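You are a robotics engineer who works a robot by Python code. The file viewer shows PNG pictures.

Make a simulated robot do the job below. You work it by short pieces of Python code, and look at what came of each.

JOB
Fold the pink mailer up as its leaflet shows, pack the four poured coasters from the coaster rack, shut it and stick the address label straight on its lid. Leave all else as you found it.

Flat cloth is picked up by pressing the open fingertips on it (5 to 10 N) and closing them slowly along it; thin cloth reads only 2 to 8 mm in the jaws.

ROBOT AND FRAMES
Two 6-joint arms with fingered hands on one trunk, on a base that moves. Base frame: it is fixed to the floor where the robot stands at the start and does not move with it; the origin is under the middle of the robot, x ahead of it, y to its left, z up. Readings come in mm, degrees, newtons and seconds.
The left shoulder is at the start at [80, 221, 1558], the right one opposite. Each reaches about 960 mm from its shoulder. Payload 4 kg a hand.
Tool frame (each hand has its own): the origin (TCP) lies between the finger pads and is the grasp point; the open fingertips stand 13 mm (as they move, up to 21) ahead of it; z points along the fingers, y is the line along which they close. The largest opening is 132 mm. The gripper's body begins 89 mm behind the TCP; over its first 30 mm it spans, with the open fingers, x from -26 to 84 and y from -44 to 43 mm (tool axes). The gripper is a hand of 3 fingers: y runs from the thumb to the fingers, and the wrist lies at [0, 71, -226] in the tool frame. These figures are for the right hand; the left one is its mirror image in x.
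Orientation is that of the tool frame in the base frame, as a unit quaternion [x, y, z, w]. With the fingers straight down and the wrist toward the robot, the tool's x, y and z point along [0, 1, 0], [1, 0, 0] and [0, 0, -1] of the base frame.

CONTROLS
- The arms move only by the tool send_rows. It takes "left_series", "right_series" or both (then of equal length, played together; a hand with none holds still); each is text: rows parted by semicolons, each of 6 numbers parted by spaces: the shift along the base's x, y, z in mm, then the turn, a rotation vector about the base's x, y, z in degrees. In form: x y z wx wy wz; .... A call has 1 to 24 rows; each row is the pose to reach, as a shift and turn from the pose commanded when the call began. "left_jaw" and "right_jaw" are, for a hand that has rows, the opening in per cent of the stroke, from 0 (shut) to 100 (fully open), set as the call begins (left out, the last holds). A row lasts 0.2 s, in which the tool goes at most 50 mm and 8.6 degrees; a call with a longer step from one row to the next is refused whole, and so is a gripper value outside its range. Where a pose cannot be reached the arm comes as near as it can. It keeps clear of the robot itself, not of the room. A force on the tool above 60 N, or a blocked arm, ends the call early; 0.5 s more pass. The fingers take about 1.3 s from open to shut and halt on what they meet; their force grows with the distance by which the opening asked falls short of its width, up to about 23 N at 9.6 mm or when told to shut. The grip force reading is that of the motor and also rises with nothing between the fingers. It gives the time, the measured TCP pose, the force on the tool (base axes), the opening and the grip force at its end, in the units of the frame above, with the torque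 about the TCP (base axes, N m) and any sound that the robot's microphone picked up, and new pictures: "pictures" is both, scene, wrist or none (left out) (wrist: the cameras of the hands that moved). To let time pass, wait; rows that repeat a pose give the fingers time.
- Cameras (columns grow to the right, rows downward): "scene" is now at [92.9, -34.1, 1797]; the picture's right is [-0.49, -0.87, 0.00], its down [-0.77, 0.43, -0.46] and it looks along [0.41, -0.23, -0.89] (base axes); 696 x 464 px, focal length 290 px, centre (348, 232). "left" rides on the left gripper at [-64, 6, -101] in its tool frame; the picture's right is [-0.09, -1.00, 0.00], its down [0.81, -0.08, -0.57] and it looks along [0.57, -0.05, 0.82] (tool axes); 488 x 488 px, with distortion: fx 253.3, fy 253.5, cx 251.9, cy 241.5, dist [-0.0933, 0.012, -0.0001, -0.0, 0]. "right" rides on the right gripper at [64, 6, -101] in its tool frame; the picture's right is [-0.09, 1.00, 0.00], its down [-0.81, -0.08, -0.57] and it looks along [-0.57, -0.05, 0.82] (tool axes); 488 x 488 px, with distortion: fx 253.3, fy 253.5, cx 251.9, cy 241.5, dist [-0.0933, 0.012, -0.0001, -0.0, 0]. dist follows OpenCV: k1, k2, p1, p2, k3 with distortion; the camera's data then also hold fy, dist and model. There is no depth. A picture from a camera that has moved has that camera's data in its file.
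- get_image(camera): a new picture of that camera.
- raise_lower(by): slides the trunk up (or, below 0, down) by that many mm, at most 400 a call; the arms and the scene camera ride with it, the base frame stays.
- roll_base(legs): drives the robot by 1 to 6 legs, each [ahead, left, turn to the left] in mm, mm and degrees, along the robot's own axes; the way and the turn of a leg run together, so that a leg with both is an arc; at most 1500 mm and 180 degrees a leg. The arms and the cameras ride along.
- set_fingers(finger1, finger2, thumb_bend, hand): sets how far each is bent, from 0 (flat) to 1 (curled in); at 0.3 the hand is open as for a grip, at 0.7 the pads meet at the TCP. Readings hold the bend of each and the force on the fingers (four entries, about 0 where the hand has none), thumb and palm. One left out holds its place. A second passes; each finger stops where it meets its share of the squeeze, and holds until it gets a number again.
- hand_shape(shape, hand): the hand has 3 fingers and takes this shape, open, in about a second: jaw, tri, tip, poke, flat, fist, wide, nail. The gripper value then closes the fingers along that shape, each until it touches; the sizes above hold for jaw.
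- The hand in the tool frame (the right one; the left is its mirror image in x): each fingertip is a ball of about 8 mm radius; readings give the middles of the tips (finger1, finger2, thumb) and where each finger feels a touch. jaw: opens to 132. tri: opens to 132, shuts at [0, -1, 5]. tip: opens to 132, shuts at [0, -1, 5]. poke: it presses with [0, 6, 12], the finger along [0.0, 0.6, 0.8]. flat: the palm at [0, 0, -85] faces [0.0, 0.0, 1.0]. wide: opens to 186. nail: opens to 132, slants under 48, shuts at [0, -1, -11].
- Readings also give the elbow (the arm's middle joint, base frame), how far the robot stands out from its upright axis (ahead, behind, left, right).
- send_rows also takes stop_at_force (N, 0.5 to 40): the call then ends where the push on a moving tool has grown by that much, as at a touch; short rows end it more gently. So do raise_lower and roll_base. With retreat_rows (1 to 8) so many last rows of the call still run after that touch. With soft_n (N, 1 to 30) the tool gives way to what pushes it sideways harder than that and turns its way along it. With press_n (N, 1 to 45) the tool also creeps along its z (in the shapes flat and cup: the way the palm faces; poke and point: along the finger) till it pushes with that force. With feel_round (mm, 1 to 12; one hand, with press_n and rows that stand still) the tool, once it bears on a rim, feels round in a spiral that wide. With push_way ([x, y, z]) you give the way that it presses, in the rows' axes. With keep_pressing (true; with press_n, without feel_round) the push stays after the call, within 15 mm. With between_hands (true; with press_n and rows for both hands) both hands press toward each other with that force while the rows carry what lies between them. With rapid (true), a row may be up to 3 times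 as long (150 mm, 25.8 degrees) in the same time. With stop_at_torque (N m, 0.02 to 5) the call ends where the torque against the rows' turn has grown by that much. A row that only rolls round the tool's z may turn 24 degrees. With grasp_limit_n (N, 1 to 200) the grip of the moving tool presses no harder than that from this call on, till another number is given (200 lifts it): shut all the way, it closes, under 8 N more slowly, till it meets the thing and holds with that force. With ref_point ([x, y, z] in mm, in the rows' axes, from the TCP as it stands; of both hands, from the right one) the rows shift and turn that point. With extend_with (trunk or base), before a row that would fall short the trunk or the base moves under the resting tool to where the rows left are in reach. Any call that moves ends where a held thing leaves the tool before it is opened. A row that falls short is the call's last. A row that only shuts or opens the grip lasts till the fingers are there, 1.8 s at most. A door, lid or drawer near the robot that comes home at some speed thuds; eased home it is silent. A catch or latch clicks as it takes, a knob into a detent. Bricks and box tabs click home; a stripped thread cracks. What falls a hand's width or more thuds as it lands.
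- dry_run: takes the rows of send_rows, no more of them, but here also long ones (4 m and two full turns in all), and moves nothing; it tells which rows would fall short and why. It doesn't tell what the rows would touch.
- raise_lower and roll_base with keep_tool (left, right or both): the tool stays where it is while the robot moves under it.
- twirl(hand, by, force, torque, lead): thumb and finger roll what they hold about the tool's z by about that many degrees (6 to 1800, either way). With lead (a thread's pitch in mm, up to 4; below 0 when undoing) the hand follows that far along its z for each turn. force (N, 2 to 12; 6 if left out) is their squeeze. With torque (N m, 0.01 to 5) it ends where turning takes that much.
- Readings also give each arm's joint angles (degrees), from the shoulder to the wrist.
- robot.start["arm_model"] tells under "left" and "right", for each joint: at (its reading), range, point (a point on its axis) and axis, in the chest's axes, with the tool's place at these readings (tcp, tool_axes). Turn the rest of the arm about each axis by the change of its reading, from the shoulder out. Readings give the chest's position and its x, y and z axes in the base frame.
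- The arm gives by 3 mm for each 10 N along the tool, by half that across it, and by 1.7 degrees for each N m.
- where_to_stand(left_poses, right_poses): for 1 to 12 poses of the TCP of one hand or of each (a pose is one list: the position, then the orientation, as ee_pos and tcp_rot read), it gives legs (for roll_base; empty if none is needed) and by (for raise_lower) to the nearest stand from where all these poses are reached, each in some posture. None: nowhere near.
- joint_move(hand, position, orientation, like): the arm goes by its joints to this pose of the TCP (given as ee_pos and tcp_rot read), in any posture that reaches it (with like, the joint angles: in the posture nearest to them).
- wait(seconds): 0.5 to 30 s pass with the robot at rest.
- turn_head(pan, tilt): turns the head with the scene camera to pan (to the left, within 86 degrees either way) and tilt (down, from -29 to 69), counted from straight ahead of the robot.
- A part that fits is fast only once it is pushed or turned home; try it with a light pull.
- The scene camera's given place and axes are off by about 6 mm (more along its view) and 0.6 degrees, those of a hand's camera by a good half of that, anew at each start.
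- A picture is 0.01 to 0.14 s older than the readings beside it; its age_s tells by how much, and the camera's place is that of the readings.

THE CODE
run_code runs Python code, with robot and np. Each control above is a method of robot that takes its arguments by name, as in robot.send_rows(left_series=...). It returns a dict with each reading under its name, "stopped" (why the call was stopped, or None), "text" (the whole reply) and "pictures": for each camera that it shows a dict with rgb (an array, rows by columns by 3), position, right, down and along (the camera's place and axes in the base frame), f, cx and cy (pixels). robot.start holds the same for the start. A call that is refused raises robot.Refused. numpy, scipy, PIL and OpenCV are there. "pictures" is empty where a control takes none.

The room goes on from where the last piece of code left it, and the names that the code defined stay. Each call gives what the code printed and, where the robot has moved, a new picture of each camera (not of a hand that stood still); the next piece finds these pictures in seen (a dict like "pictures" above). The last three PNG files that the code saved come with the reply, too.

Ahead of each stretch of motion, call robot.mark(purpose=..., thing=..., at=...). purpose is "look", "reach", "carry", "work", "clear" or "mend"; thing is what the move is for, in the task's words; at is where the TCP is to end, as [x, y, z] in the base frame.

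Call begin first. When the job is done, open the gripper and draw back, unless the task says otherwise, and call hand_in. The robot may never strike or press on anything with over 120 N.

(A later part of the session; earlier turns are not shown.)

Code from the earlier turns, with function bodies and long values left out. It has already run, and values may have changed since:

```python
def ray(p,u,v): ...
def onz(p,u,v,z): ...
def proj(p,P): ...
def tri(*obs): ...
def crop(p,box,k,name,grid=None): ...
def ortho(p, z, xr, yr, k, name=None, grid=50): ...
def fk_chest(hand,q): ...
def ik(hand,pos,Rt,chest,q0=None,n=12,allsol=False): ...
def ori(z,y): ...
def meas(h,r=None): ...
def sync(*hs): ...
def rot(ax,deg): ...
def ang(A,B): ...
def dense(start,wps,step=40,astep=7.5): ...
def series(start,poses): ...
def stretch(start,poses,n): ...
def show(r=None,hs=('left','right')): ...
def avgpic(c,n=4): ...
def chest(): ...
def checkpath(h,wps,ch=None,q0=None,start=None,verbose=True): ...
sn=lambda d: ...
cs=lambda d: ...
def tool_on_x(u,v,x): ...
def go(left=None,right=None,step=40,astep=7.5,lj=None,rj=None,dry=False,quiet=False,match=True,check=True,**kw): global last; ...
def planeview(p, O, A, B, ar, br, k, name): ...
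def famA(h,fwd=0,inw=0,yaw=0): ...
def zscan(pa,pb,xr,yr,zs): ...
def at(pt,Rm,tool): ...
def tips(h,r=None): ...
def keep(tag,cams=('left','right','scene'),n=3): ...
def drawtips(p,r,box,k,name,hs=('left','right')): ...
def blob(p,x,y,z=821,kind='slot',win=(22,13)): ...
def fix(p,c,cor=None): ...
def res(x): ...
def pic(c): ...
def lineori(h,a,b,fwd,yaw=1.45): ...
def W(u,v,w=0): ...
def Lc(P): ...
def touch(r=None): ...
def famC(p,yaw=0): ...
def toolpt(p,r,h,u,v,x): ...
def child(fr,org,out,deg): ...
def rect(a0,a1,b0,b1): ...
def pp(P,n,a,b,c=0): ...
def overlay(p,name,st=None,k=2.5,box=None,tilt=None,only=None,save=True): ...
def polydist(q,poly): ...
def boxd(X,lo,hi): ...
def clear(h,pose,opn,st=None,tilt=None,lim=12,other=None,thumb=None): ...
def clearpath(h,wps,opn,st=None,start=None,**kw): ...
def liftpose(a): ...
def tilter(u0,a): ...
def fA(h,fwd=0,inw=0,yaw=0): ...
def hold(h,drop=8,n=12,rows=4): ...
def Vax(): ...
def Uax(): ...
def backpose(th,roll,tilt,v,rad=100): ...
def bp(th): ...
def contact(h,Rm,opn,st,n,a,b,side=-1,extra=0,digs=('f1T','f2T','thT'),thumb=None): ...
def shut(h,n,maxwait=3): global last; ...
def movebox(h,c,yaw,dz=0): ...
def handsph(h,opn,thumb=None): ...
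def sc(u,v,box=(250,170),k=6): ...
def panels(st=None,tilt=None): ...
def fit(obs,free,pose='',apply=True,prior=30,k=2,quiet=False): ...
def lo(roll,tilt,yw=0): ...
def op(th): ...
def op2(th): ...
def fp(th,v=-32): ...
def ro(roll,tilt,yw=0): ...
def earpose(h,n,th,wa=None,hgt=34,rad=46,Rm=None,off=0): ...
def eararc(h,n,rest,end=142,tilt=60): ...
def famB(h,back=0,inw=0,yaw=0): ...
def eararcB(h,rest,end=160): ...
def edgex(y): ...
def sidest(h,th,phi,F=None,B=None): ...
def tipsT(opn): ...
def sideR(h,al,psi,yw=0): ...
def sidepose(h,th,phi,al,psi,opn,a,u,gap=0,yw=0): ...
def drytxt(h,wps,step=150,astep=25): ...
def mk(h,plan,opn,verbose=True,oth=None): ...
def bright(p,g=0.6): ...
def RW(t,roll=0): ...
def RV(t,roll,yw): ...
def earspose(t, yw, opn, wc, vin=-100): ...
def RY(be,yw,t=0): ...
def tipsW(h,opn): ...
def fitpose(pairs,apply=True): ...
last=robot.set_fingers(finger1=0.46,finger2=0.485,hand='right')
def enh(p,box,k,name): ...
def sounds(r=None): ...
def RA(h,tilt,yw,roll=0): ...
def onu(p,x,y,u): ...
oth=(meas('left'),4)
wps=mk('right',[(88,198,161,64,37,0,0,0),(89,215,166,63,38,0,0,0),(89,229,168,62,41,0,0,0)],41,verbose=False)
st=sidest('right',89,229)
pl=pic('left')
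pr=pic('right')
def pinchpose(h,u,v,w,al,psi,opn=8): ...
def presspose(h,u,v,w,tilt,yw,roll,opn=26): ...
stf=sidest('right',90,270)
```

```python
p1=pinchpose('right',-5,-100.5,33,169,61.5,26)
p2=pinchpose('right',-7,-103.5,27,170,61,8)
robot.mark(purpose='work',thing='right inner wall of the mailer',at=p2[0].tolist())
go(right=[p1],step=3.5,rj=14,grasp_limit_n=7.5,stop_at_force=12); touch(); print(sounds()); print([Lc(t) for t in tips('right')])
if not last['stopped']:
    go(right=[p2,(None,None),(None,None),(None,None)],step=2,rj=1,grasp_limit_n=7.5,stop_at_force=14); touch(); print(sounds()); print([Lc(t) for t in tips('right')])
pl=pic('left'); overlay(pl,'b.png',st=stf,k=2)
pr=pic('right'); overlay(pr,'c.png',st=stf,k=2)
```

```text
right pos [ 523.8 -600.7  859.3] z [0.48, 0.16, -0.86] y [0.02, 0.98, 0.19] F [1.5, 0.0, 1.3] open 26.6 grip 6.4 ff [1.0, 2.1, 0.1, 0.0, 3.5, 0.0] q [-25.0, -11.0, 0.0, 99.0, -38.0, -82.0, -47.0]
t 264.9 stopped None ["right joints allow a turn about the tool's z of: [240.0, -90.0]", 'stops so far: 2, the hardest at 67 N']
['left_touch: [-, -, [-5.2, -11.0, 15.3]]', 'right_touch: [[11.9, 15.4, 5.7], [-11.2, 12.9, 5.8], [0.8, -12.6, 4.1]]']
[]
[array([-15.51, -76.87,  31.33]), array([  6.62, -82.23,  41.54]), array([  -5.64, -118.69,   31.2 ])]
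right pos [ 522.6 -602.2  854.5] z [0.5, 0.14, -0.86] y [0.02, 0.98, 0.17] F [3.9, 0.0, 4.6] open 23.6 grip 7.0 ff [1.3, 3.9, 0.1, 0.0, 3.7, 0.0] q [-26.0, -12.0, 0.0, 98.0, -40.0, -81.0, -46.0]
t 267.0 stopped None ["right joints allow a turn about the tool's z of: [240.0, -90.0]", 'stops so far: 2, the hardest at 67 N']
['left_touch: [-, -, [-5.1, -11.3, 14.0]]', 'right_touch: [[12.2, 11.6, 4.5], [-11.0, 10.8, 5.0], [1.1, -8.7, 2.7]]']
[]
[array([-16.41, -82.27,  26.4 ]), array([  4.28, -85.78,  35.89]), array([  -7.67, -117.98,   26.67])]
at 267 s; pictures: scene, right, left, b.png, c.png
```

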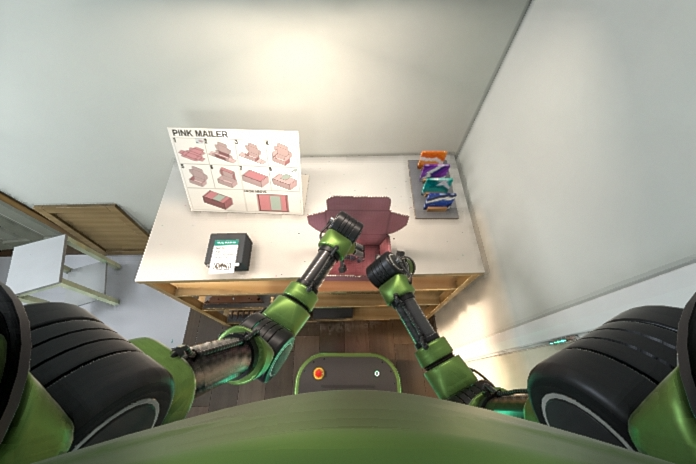

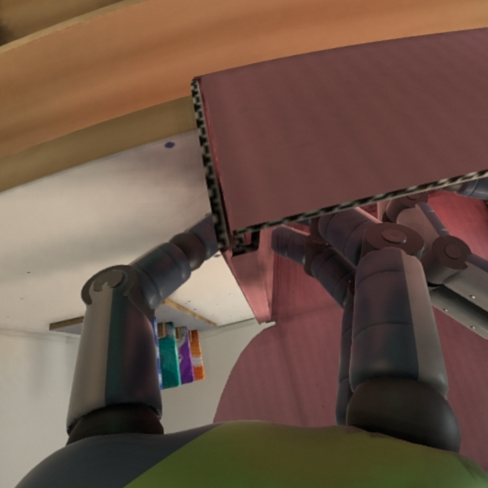

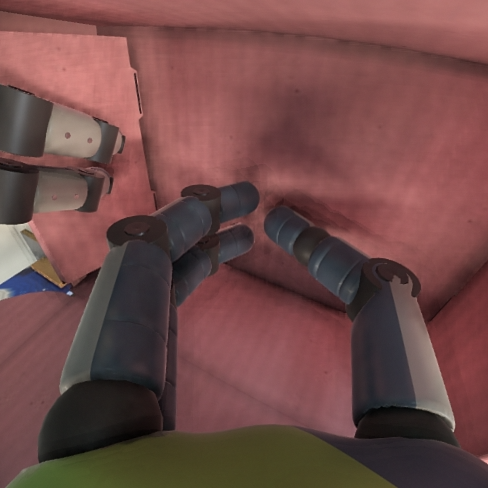

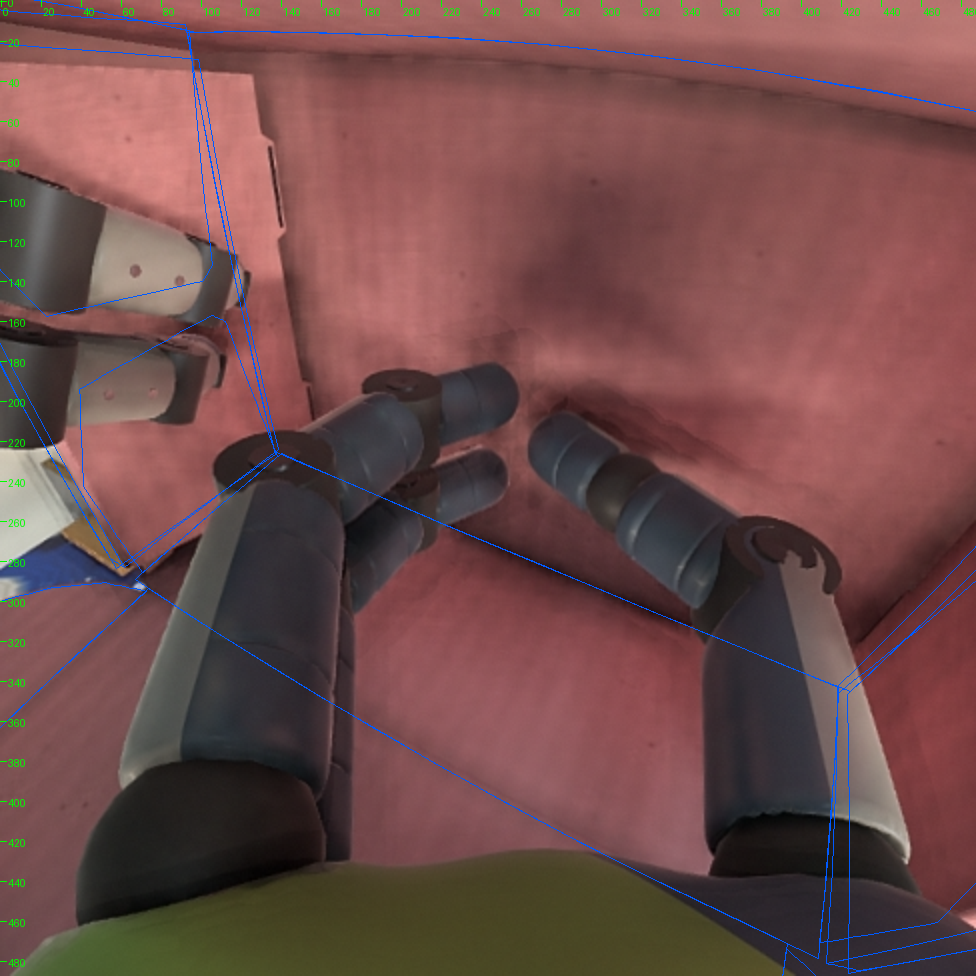

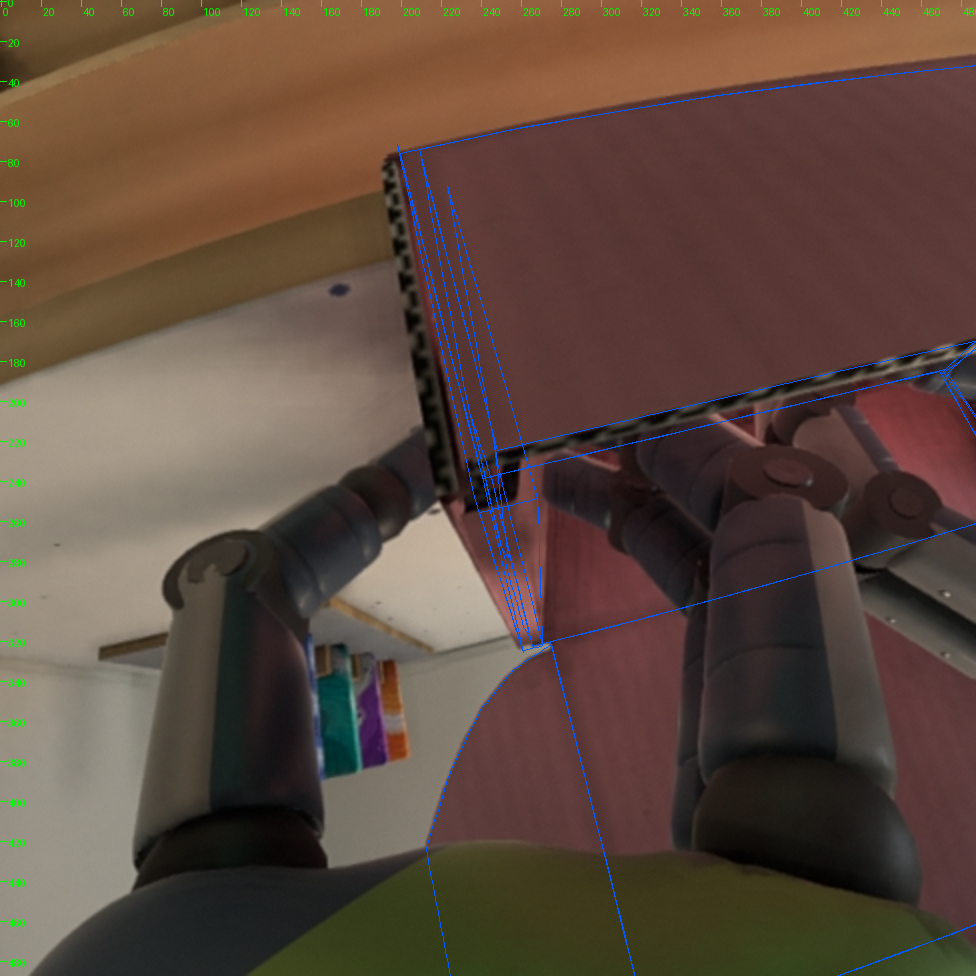

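```python
sync('right')
p2=pinchpose('right',-7,-103.5,28.5,170,61,8)
go(right=[p2,(None,None),(None,None),(None,None)],step=2,rj=1,grasp_limit_n=14); touch(); print(sounds()); print([Lc(t) for t in tips('right')])
pl=pic('left'); overlay(pl,'b.png',st=stf,k=4,box=(0,0,240,240))
pr=pic('right'); overlay(pr,'c.png',st=stf,k=5,box=(160,160,360,360))
```

```text
right pos [ 521.6 -603.8  857.1] z [0.49, 0.14, -0.86] y [0.03, 0.98, 0.18] F [2.8, 1.5, 5.4] open 20.2 grip 14.1 ff [4.7, 8.2, 0.1, 0.0, 9.7, 0.1] q [-25.0, -12.0, 0.0, 98.0, -39.0, -82.0, -46.0]
t 268.2 stopped None ["right joints allow a turn about the tool's z of: [240.0, -90.0]", 'stops so far: 2, the hardest at 67 N']
['left_touch: [-, -, [-4.4, -10.6, 15.1]]', 'right_touch: [[12.1, 11.8, 5.0], [-11.9, 11.9, 6.1], [0.7, -8.1, 2.6]]']
[]
[array([-17.91, -84.33,  27.04]), array([  3.58, -87.58,  38.42]), array([  -9.1 , -118.8 ,   30.42])]
at 268 s; pictures: scene, right, left, b.png, c.png
```

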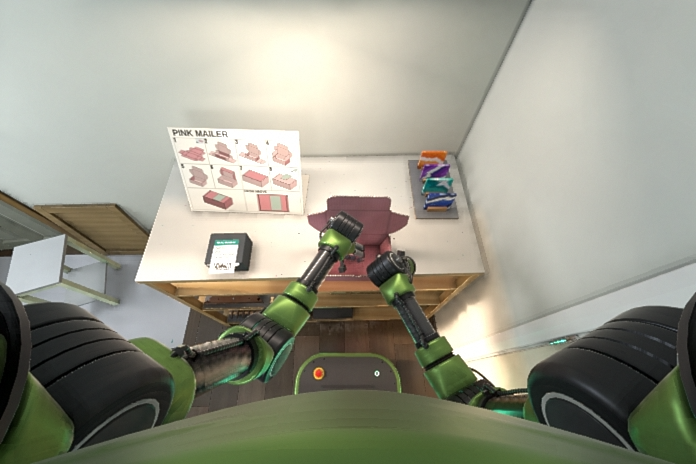

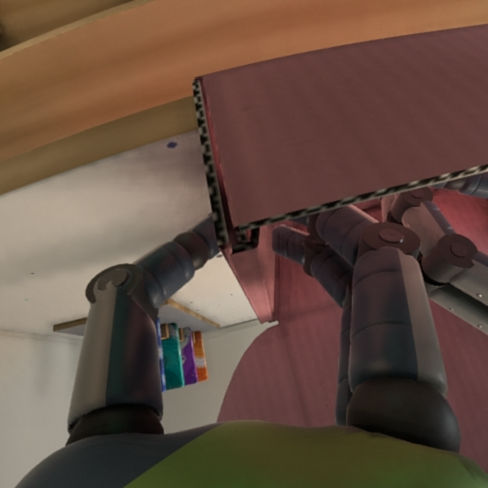

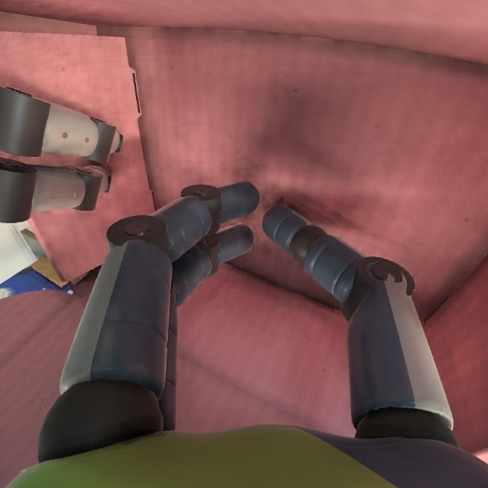

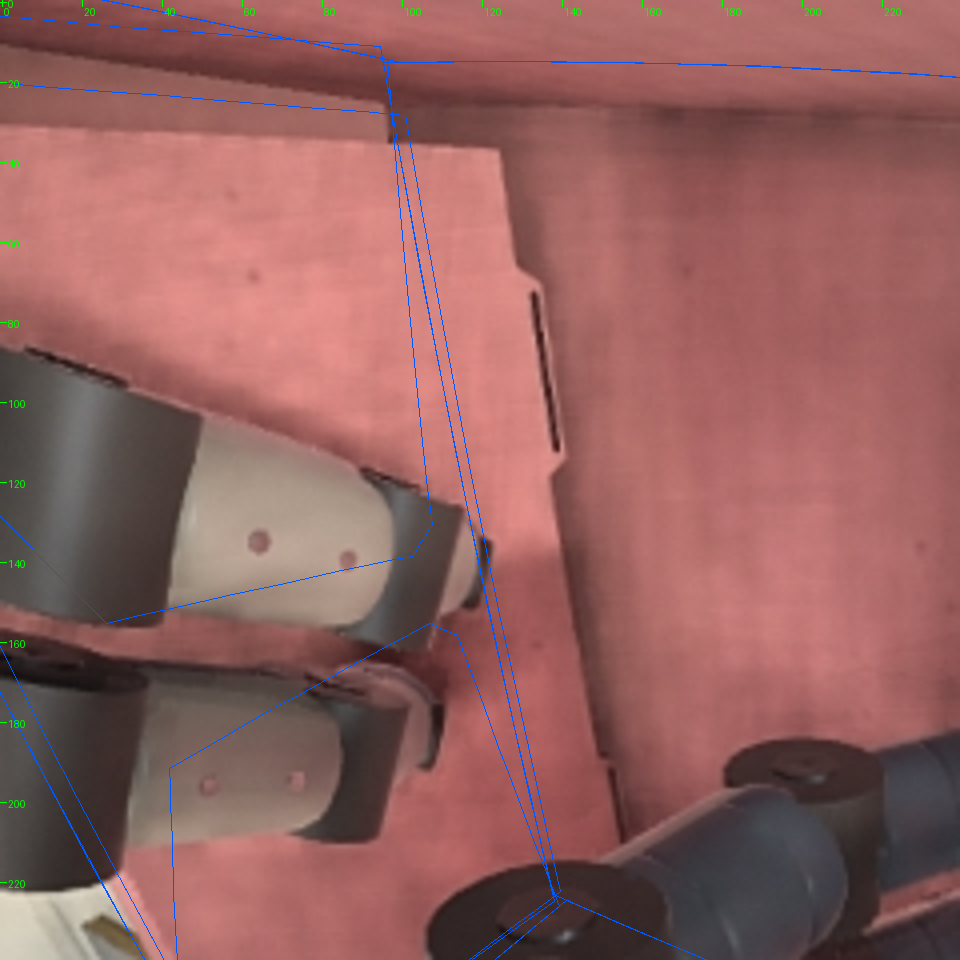

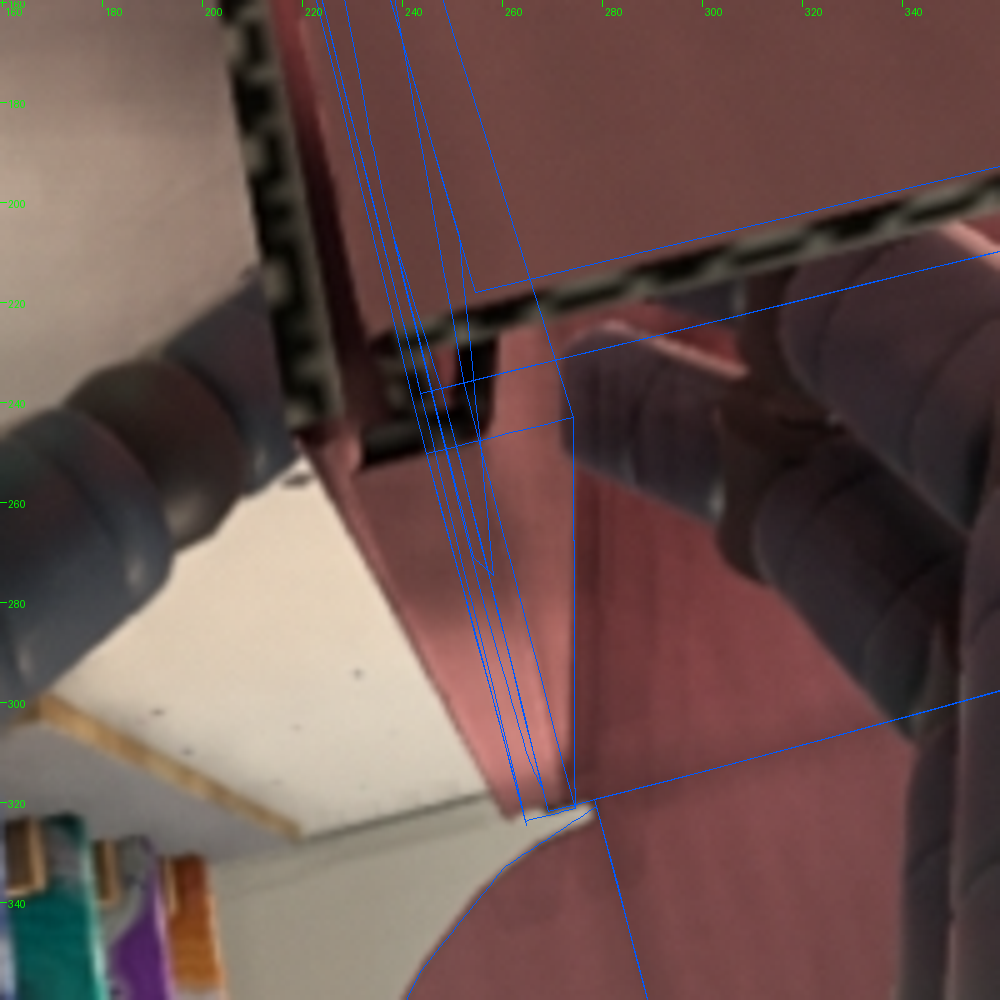

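```python
p2=pinchpose('right',-7,-103,32,167,61,8)
go(right=[p2,(None,None),(None,None),(None,None)],step=2,rj=1,grasp_limit_n=22); touch(); print(sounds()); print([Lc(t) for t in tips('right')])
pl=pic('left'); overlay(pl,'b.png',st=stf,k=4,box=(0,0,240,240))
pr=pic('right'); overlay(pr,'c.png',st=stf,k=5,box=(160,160,360,360))
```

```text
right pos [ 522.3 -603.4  855.5] z [0.49, 0.18, -0.85] y [0.03, 0.97, 0.22] F [4.3, 0.8, 0.2] open 18.0 grip 21.6 ff [5.6, 10.1, 0.1, 0.1, 15.4, 0.0] q [-23.0, -12.0, 0.0, 99.0, -37.0, -80.0, -47.0]
t 269.3 stopped None ["right joints allow a turn about the tool's z of: [240.0, -90.0]", 'stops so far: 2, the hardest at 67 N']
['left_touch: [-, -, [-4.8, -11.7, 15.2]]', 'right_touch: [[10.7, 7.6, 4.2], [-12.2, 8.9, 4.0], [1.0, -7.1, 2.7]]']
[]
[array([-17.3 , -88.19,  27.21]), array([  3.94, -88.97,  38.51]), array([  -7.82, -115.59,   28.52])]
at 269 s; pictures: scene, b.png, c.png
```

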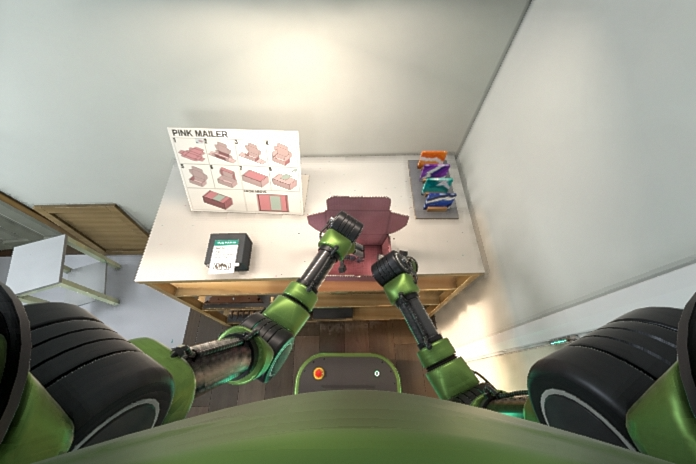

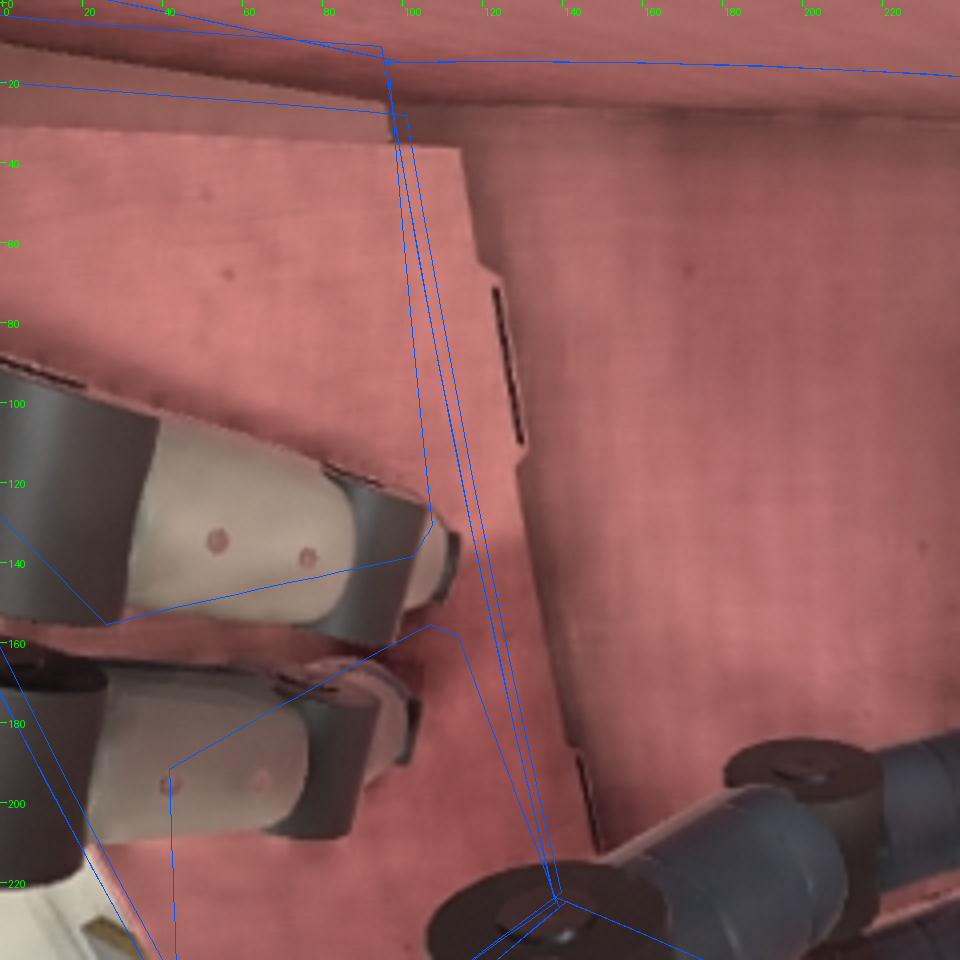

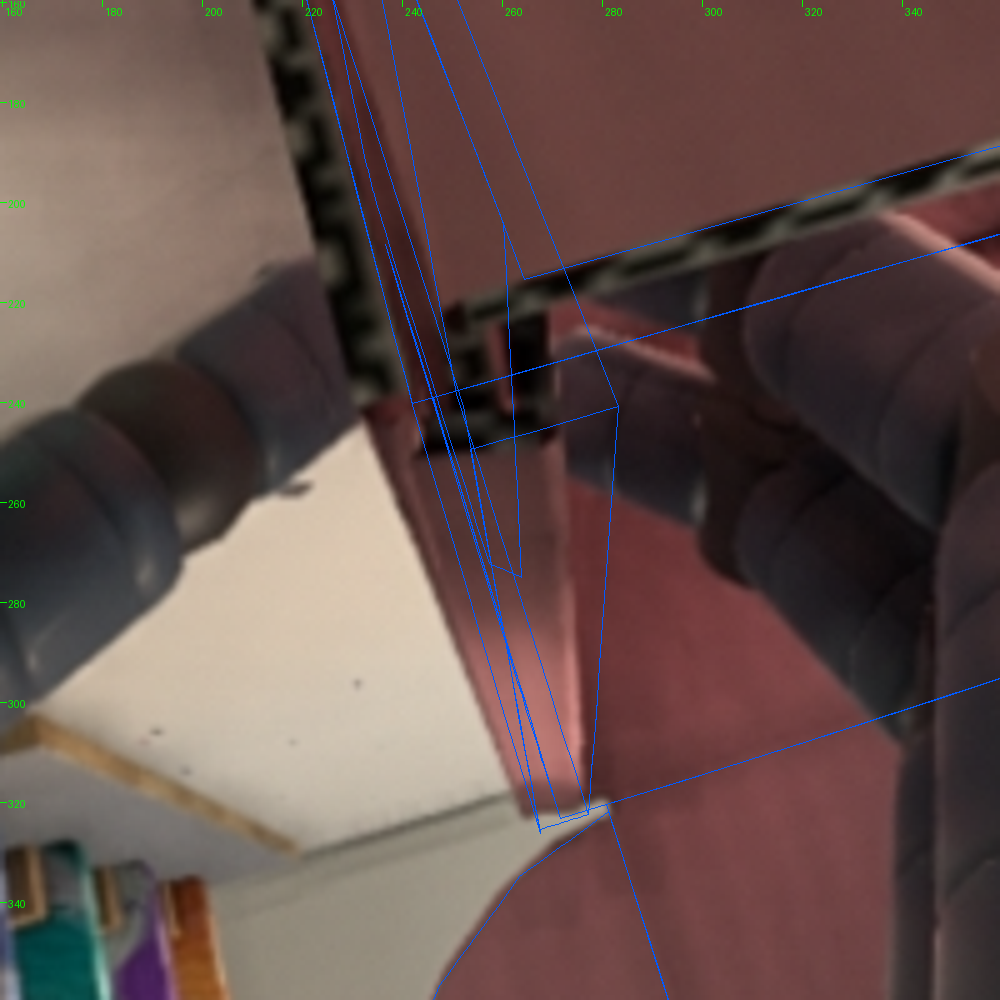

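```python
p2=pinchpose('right',-8,-103.5,36,165,61,8)
go(right=[p2,(None,None),(None,None),(None,None)],step=2,rj=0,grasp_limit_n=200); touch(); print(sounds()); print([Lc(t) for t in tips('right')]); show(hs=['left'])
pl=pic('left'); overlay(pl,'b.png',st=stf,k=4,box=(0,0,240,240))
pr=pic('right'); overlay(pr,'c.png',st=stf,k=5,box=(160,160,360,360))
```

```text
right pos [ 520.5 -605.   857.3] z [0.48, 0.21, -0.85] y [0.03, 0.97, 0.25] F [0.4, 0.5, -4.6] open 13.7 grip 22.5 ff [4.4, 11.5, 0.0, 0.0, 14.9, 0.0] q [-22.0, -13.0, 0.0, 100.0, -35.0, -79.0, -48.0]
t 270.8 stopped None ["right joints allow a turn about the tool's z of: [250.0, -90.0]", 'stops so far: 2, the hardest at 67 N']
['left_touch: [-, -, [-4.9, -11.6, 15.1]]', 'right_touch: [[11.4, 4.2, 1.0], [-12.4, 7.5, 2.4], [1.8, -4.8, 2.7]]']
[]
[array([-20.42, -93.73,  28.39]), array([  2.75, -94.27,  39.38]), array([  -9.23, -114.87,   30.51])]
left pos [ 541.9 -498.1  842.5] z [0.07, -0.43, -0.9] y [-0.02, -0.9, 0.43] F [-3.6, -2.0, 19.2] open 4.2 grip 0.0 ff [0.0, 0.1, 0.1, 0.0, 20.8, 0.0] q [-29.0, 9.0, 0.0, 78.0, -15.0, -91.0, -59.0]
t 270.8 stopped None ["right joints allow a turn about the tool's z of: [250.0, -90.0]", 'stops so far: 2, the hardest at 67 N']
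at 271 s; pictures: scene, right, b.png, c.png
```

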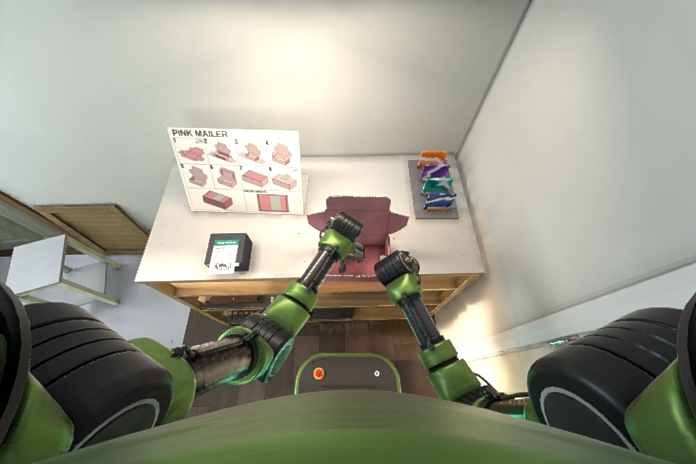

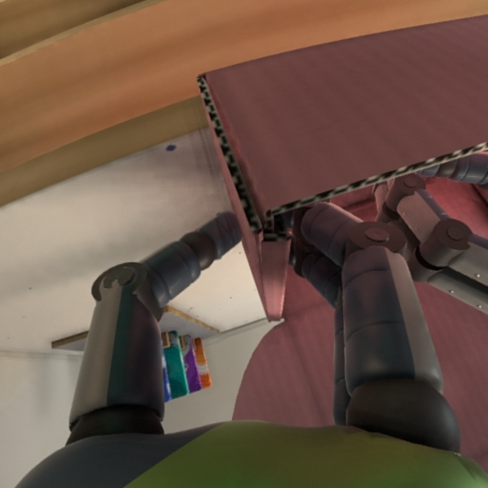

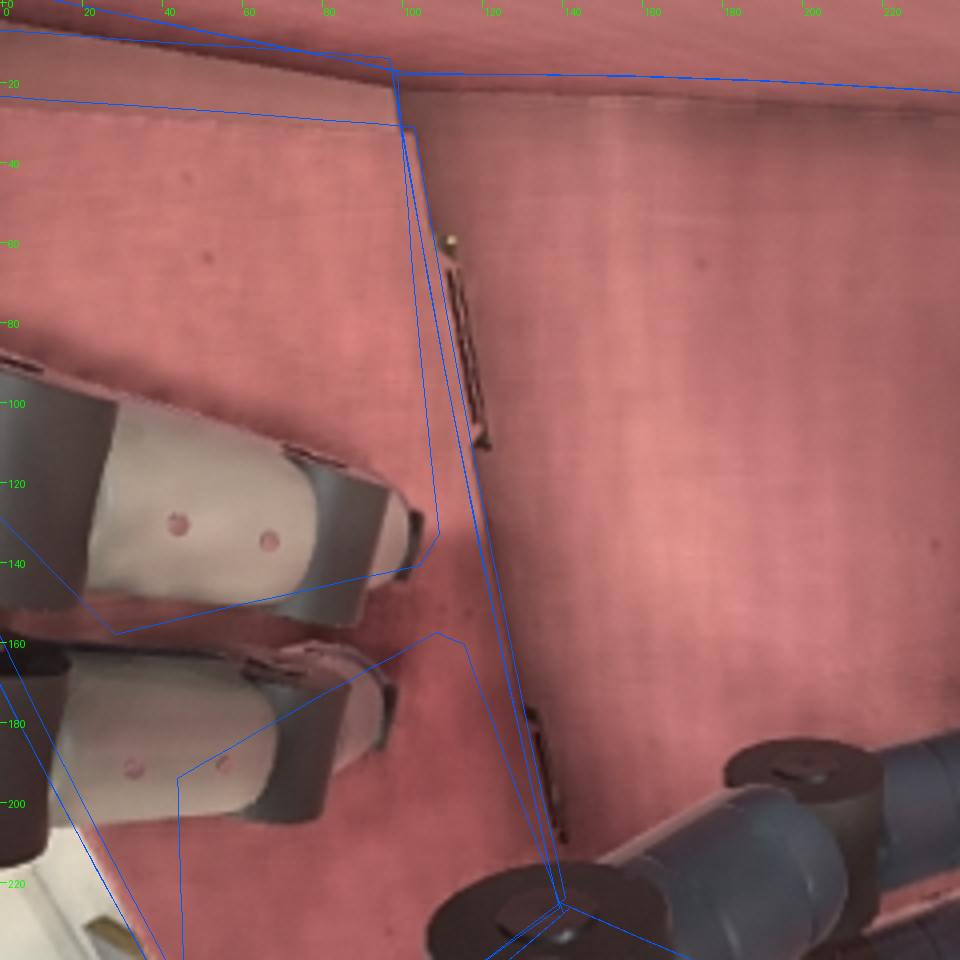

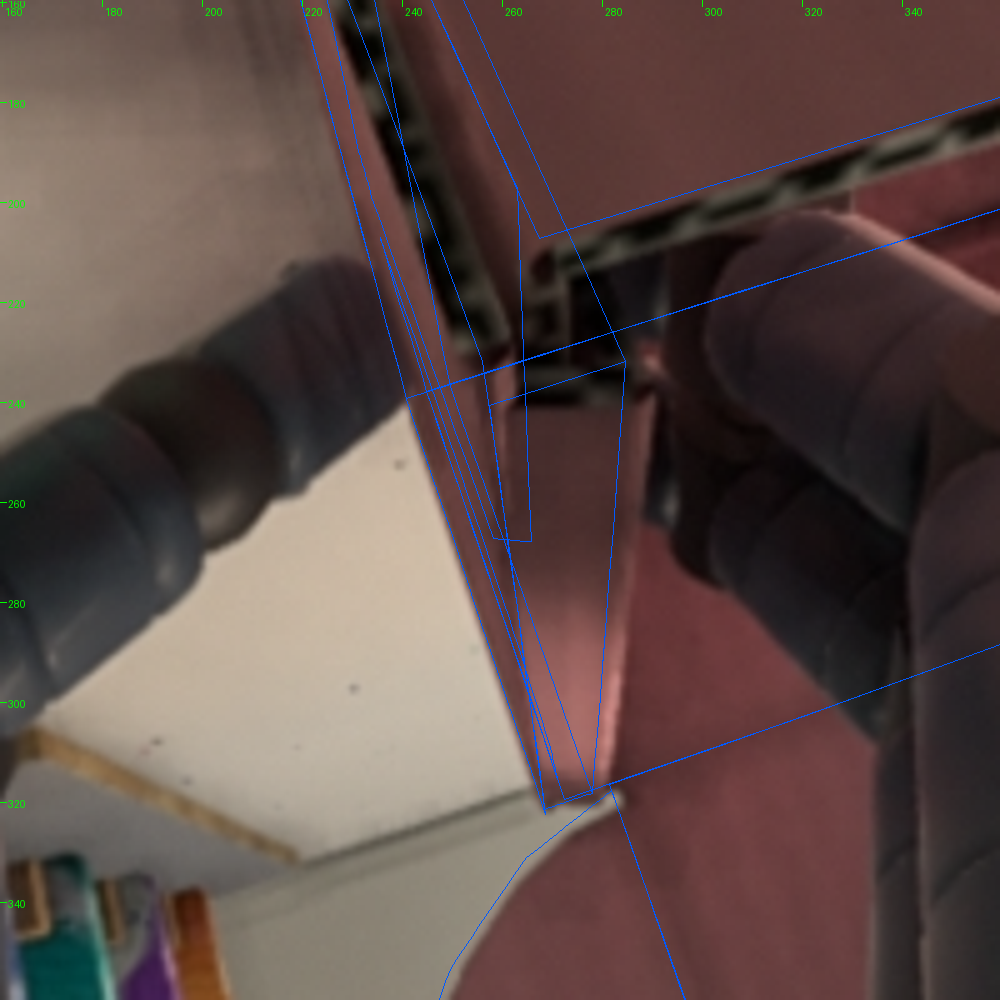

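```python
p2=pinchpose('right',-9,-104.5,29,170,61,8)
go(right=[p2,(None,None),(None,None)],step=2.5,astep=2); touch(); print(sounds()); print([Lc(t) for t in tips('right')]); show(hs=['left'])
pl=pic('left'); overlay(pl,'b.png',st=stf,k=4,box=(0,0,240,240))
pr=pic('right'); overlay(pr,'c.png',st=stf,k=5,box=(160,160,360,360))
```

```text
right pos [ 521.  -605.   855.1] z [0.49, 0.14, -0.86] y [0.03, 0.98, 0.18] F [1.4, 0.8, 2.1] open 12.8 grip 23.3 ff [5.2, 11.7, 0.0, 0.0, 16.1, 0.0] q [-25.0, -12.0, 0.0, 98.0, -39.0, -81.0, -46.0]
t 272.1 stopped None ["right joints allow a turn about the tool's z of: [240.0, -90.0]", 'stops so far: 2, the hardest at 67 N']
['left_touch: [-, -, [-5.4, -11.6, 15.2]]', 'right_touch: [[11.3, 3.8, 2.4], [-11.8, 6.0, 3.5], [1.1, -4.1, 2.1]]']
[]
[array([-19.88, -94.26,  25.26]), array([  2.46, -94.3 ,  37.51]), array([  -7.66, -114.65,   28.57])]
left pos [ 542.1 -496.4  842.1] z [0.08, -0.43, -0.9] y [-0.02, -0.9, 0.43] F [-2.7, -2.9, 18.8] open 4.3 grip 0.1 ff [0.1, 0.0, 0.1, 0.0, 18.8, 0.0] q [-29.0, 9.0, 0.0, 78.0, -15.0, -90.0, -59.0]
t 272.1 stopped None ["right joints allow a turn about the tool's z of: [240.0, -90.0]", 'stops so far: 2, the hardest at 67 N']
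at 272 s; pictures: scene, right, b.png, c.png
```

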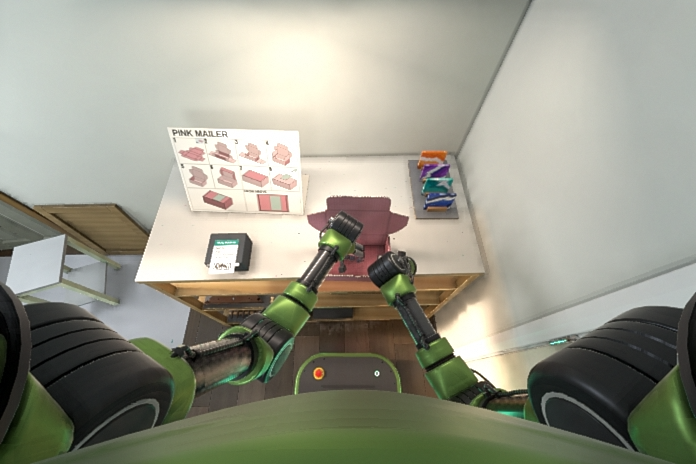

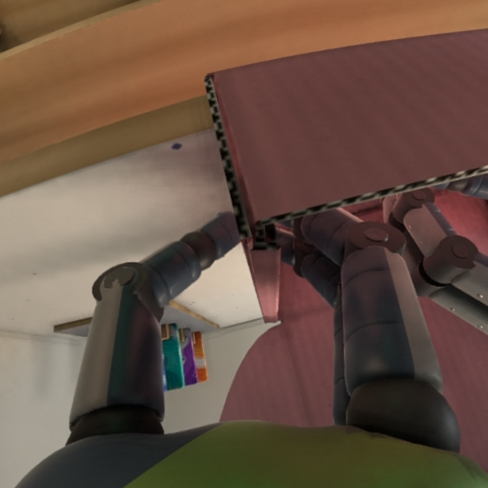

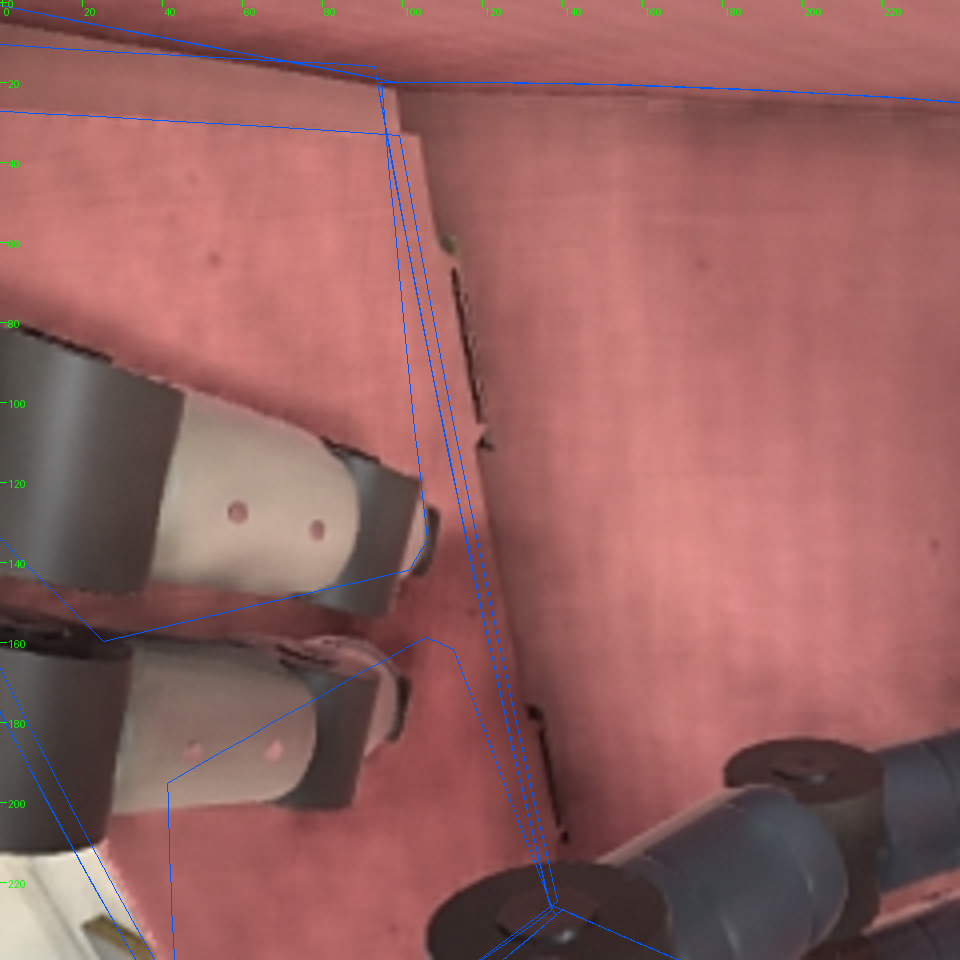

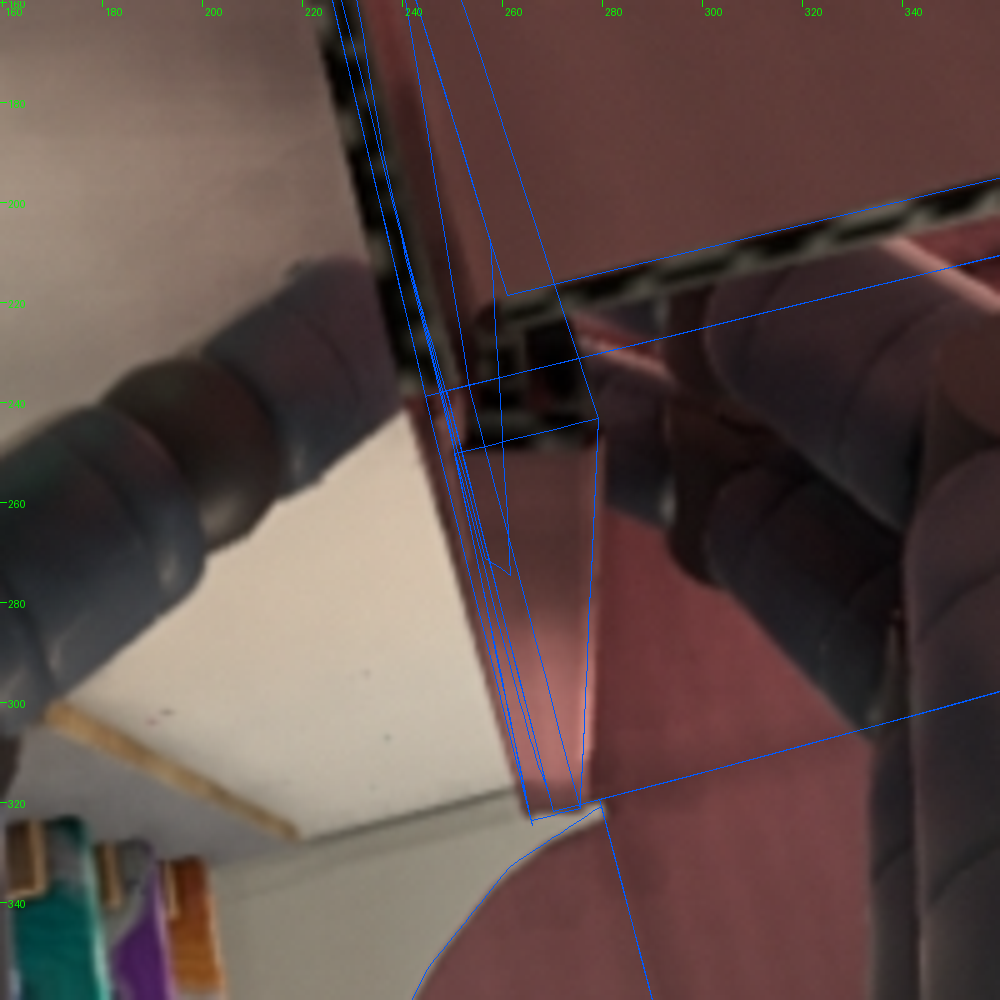

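```python
sync('left')
stf=sidest('right',90,270); stf['sR']=68; stf['iR']=112
oth=(meas('right'),12)
for uu in (24,28):
    pr_=presspose('left',uu,-98.5,73,40,0,-11)
    up=(pr_[0]+[0,0,12],pr_[1])
    w1=(W(16,-22,55),RA('left',30,0,-8))
    w2=(pr_[0]+Vax()*22+[0,0,14],pr_[1])
    clearpath('left',[w1,w2,up],26,stf,other=oth,lim=14)
    print(clear('left',pr_,26,stf,other=oth,lim=20), Lc(pr_[0]))
print(drytxt('left',[w1,w2,up,pr_]))
```

```text
left clear {'base': (4, 'thT', 0), 'table': (7, 'thT', 0), 'other': (8, 'f1T', 7), 'sR': (10, 'f1T', 12), 'iR': (10, 'f1T', 12)} of 13
{'eBR': (10, 'f2T'), 'oR': (4, 'f1T'), 'sR': (-2, 'f1T'), 'iR': (-2, 'f1T'), 'other': (14, 'thT')} [ 23.14 -79.5   71.82]
left clear {'base': (4, 'thT', 0), 'table': (7, 'thT', 0), 'other': (11, 'f12', 6), 'sR': (10, 'f1T', 12), 'iR': (10, 'f1T', 12)} of 13
{'eBR': (10, 'f2T'), 'oR': (4, 'f1T'), 'sR': (-2, 'f1T'), 'iR': (-2, 'f1T'), 'other': (18, 'thT')} [ 27.14 -79.5   71.82]
every row is in reach
at 272 s; pictures: scene
```

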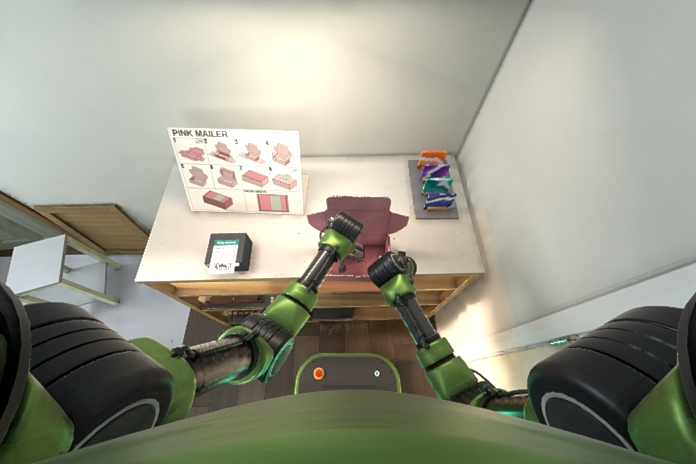

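```python
pr_=presspose('left',29,-98,73,41,0,-8)
up=(pr_[0]+[0,0,8],pr_[1])
w1=(W(18,-16,50),RA('left',30,0,-6))
w2=(pr_[0]+Vax()*22+[0,0,14],pr_[1])
clearpath('left',[w1,w2,up],26,stf,other=oth,lim=14)
print(clear('left',pr_,26,stf,other=oth,lim=20))
robot.mark(purpose='reach',thing='top strip of the right side wall',at=up[0].tolist())
go(left=[w1],step=18,quiet=True)
go(left=[w2,up],step=18,lj=20); touch(); print([Lc(t) for t in tips('left')]); show(hs=['right'])
pl=pic('left'); overlay(pl,'b.png',st=stf,k=2)
pr=pic('right'); overlay(pr,'c.png',st=stf,k=5,box=(160,160,360,360))
```

```text
left clear {'base': (5, 'thT', 0), 'table': (7, 'thT', 0), 'other': (13, 'f1T', 6), 'sR': (6, 'f1T', 12), 'iR': (7, 'f1T', 12), 'oR': (12, 'f1T', 12)} of 13
{'eBR': (9, 'f2T'), 'oR': (5, 'f1T'), 'sR': (-2, 'f1T'), 'iR': (-1, 'f1T'), 'other': (19, 'f1T')}
left pos [ 558.3 -578.8  895.3] z [0.12, -0.65, -0.75] y [-0.02, -0.76, 0.65] F [0.5, 0.7, 0.5] open 27.0 grip 0.0 ff [0.0, 0.0, 0.0, 0.1, 0.0, 0.1] q [-31.0, 11.0, 0.0, 82.0, -3.0, -87.0, -55.0]
t 275.0 stopped None ["left joints allow a turn about the tool's z of: [90.0, -240.0]", 'stops so far: 2, the hardest at 67 N']
['right_touch: [[11.2, 5.2, 1.8], [-12.3, 5.4, 2.3], [0.4, -4.4, 3.5]]']
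[array([ 15.22, -97.66,  81.1 ]), array([ 39.3 , -95.63,  83.73]), array([ 27.44, -64.32,  55.75])]
right pos [ 520.8 -605.4  854.9] z [0.49, 0.14, -0.86] y [0.03, 0.98, 0.18] F [0.3, -0.9, 2.7] open 12.4 grip 22.6 ff [4.6, 12.7, 0.0, 0.2, 17.7, 0.1] q [-25.0, -12.0, 0.0, 99.0, -39.0, -82.0, -46.0]
t 275.0 stopped None ["left joints allow a turn about the tool's z of: [90.0, -240.0]", 'stops so far: 2, the hardest at 67 N']
at 275 s; pictures: scene, left, b.png, c.png
```

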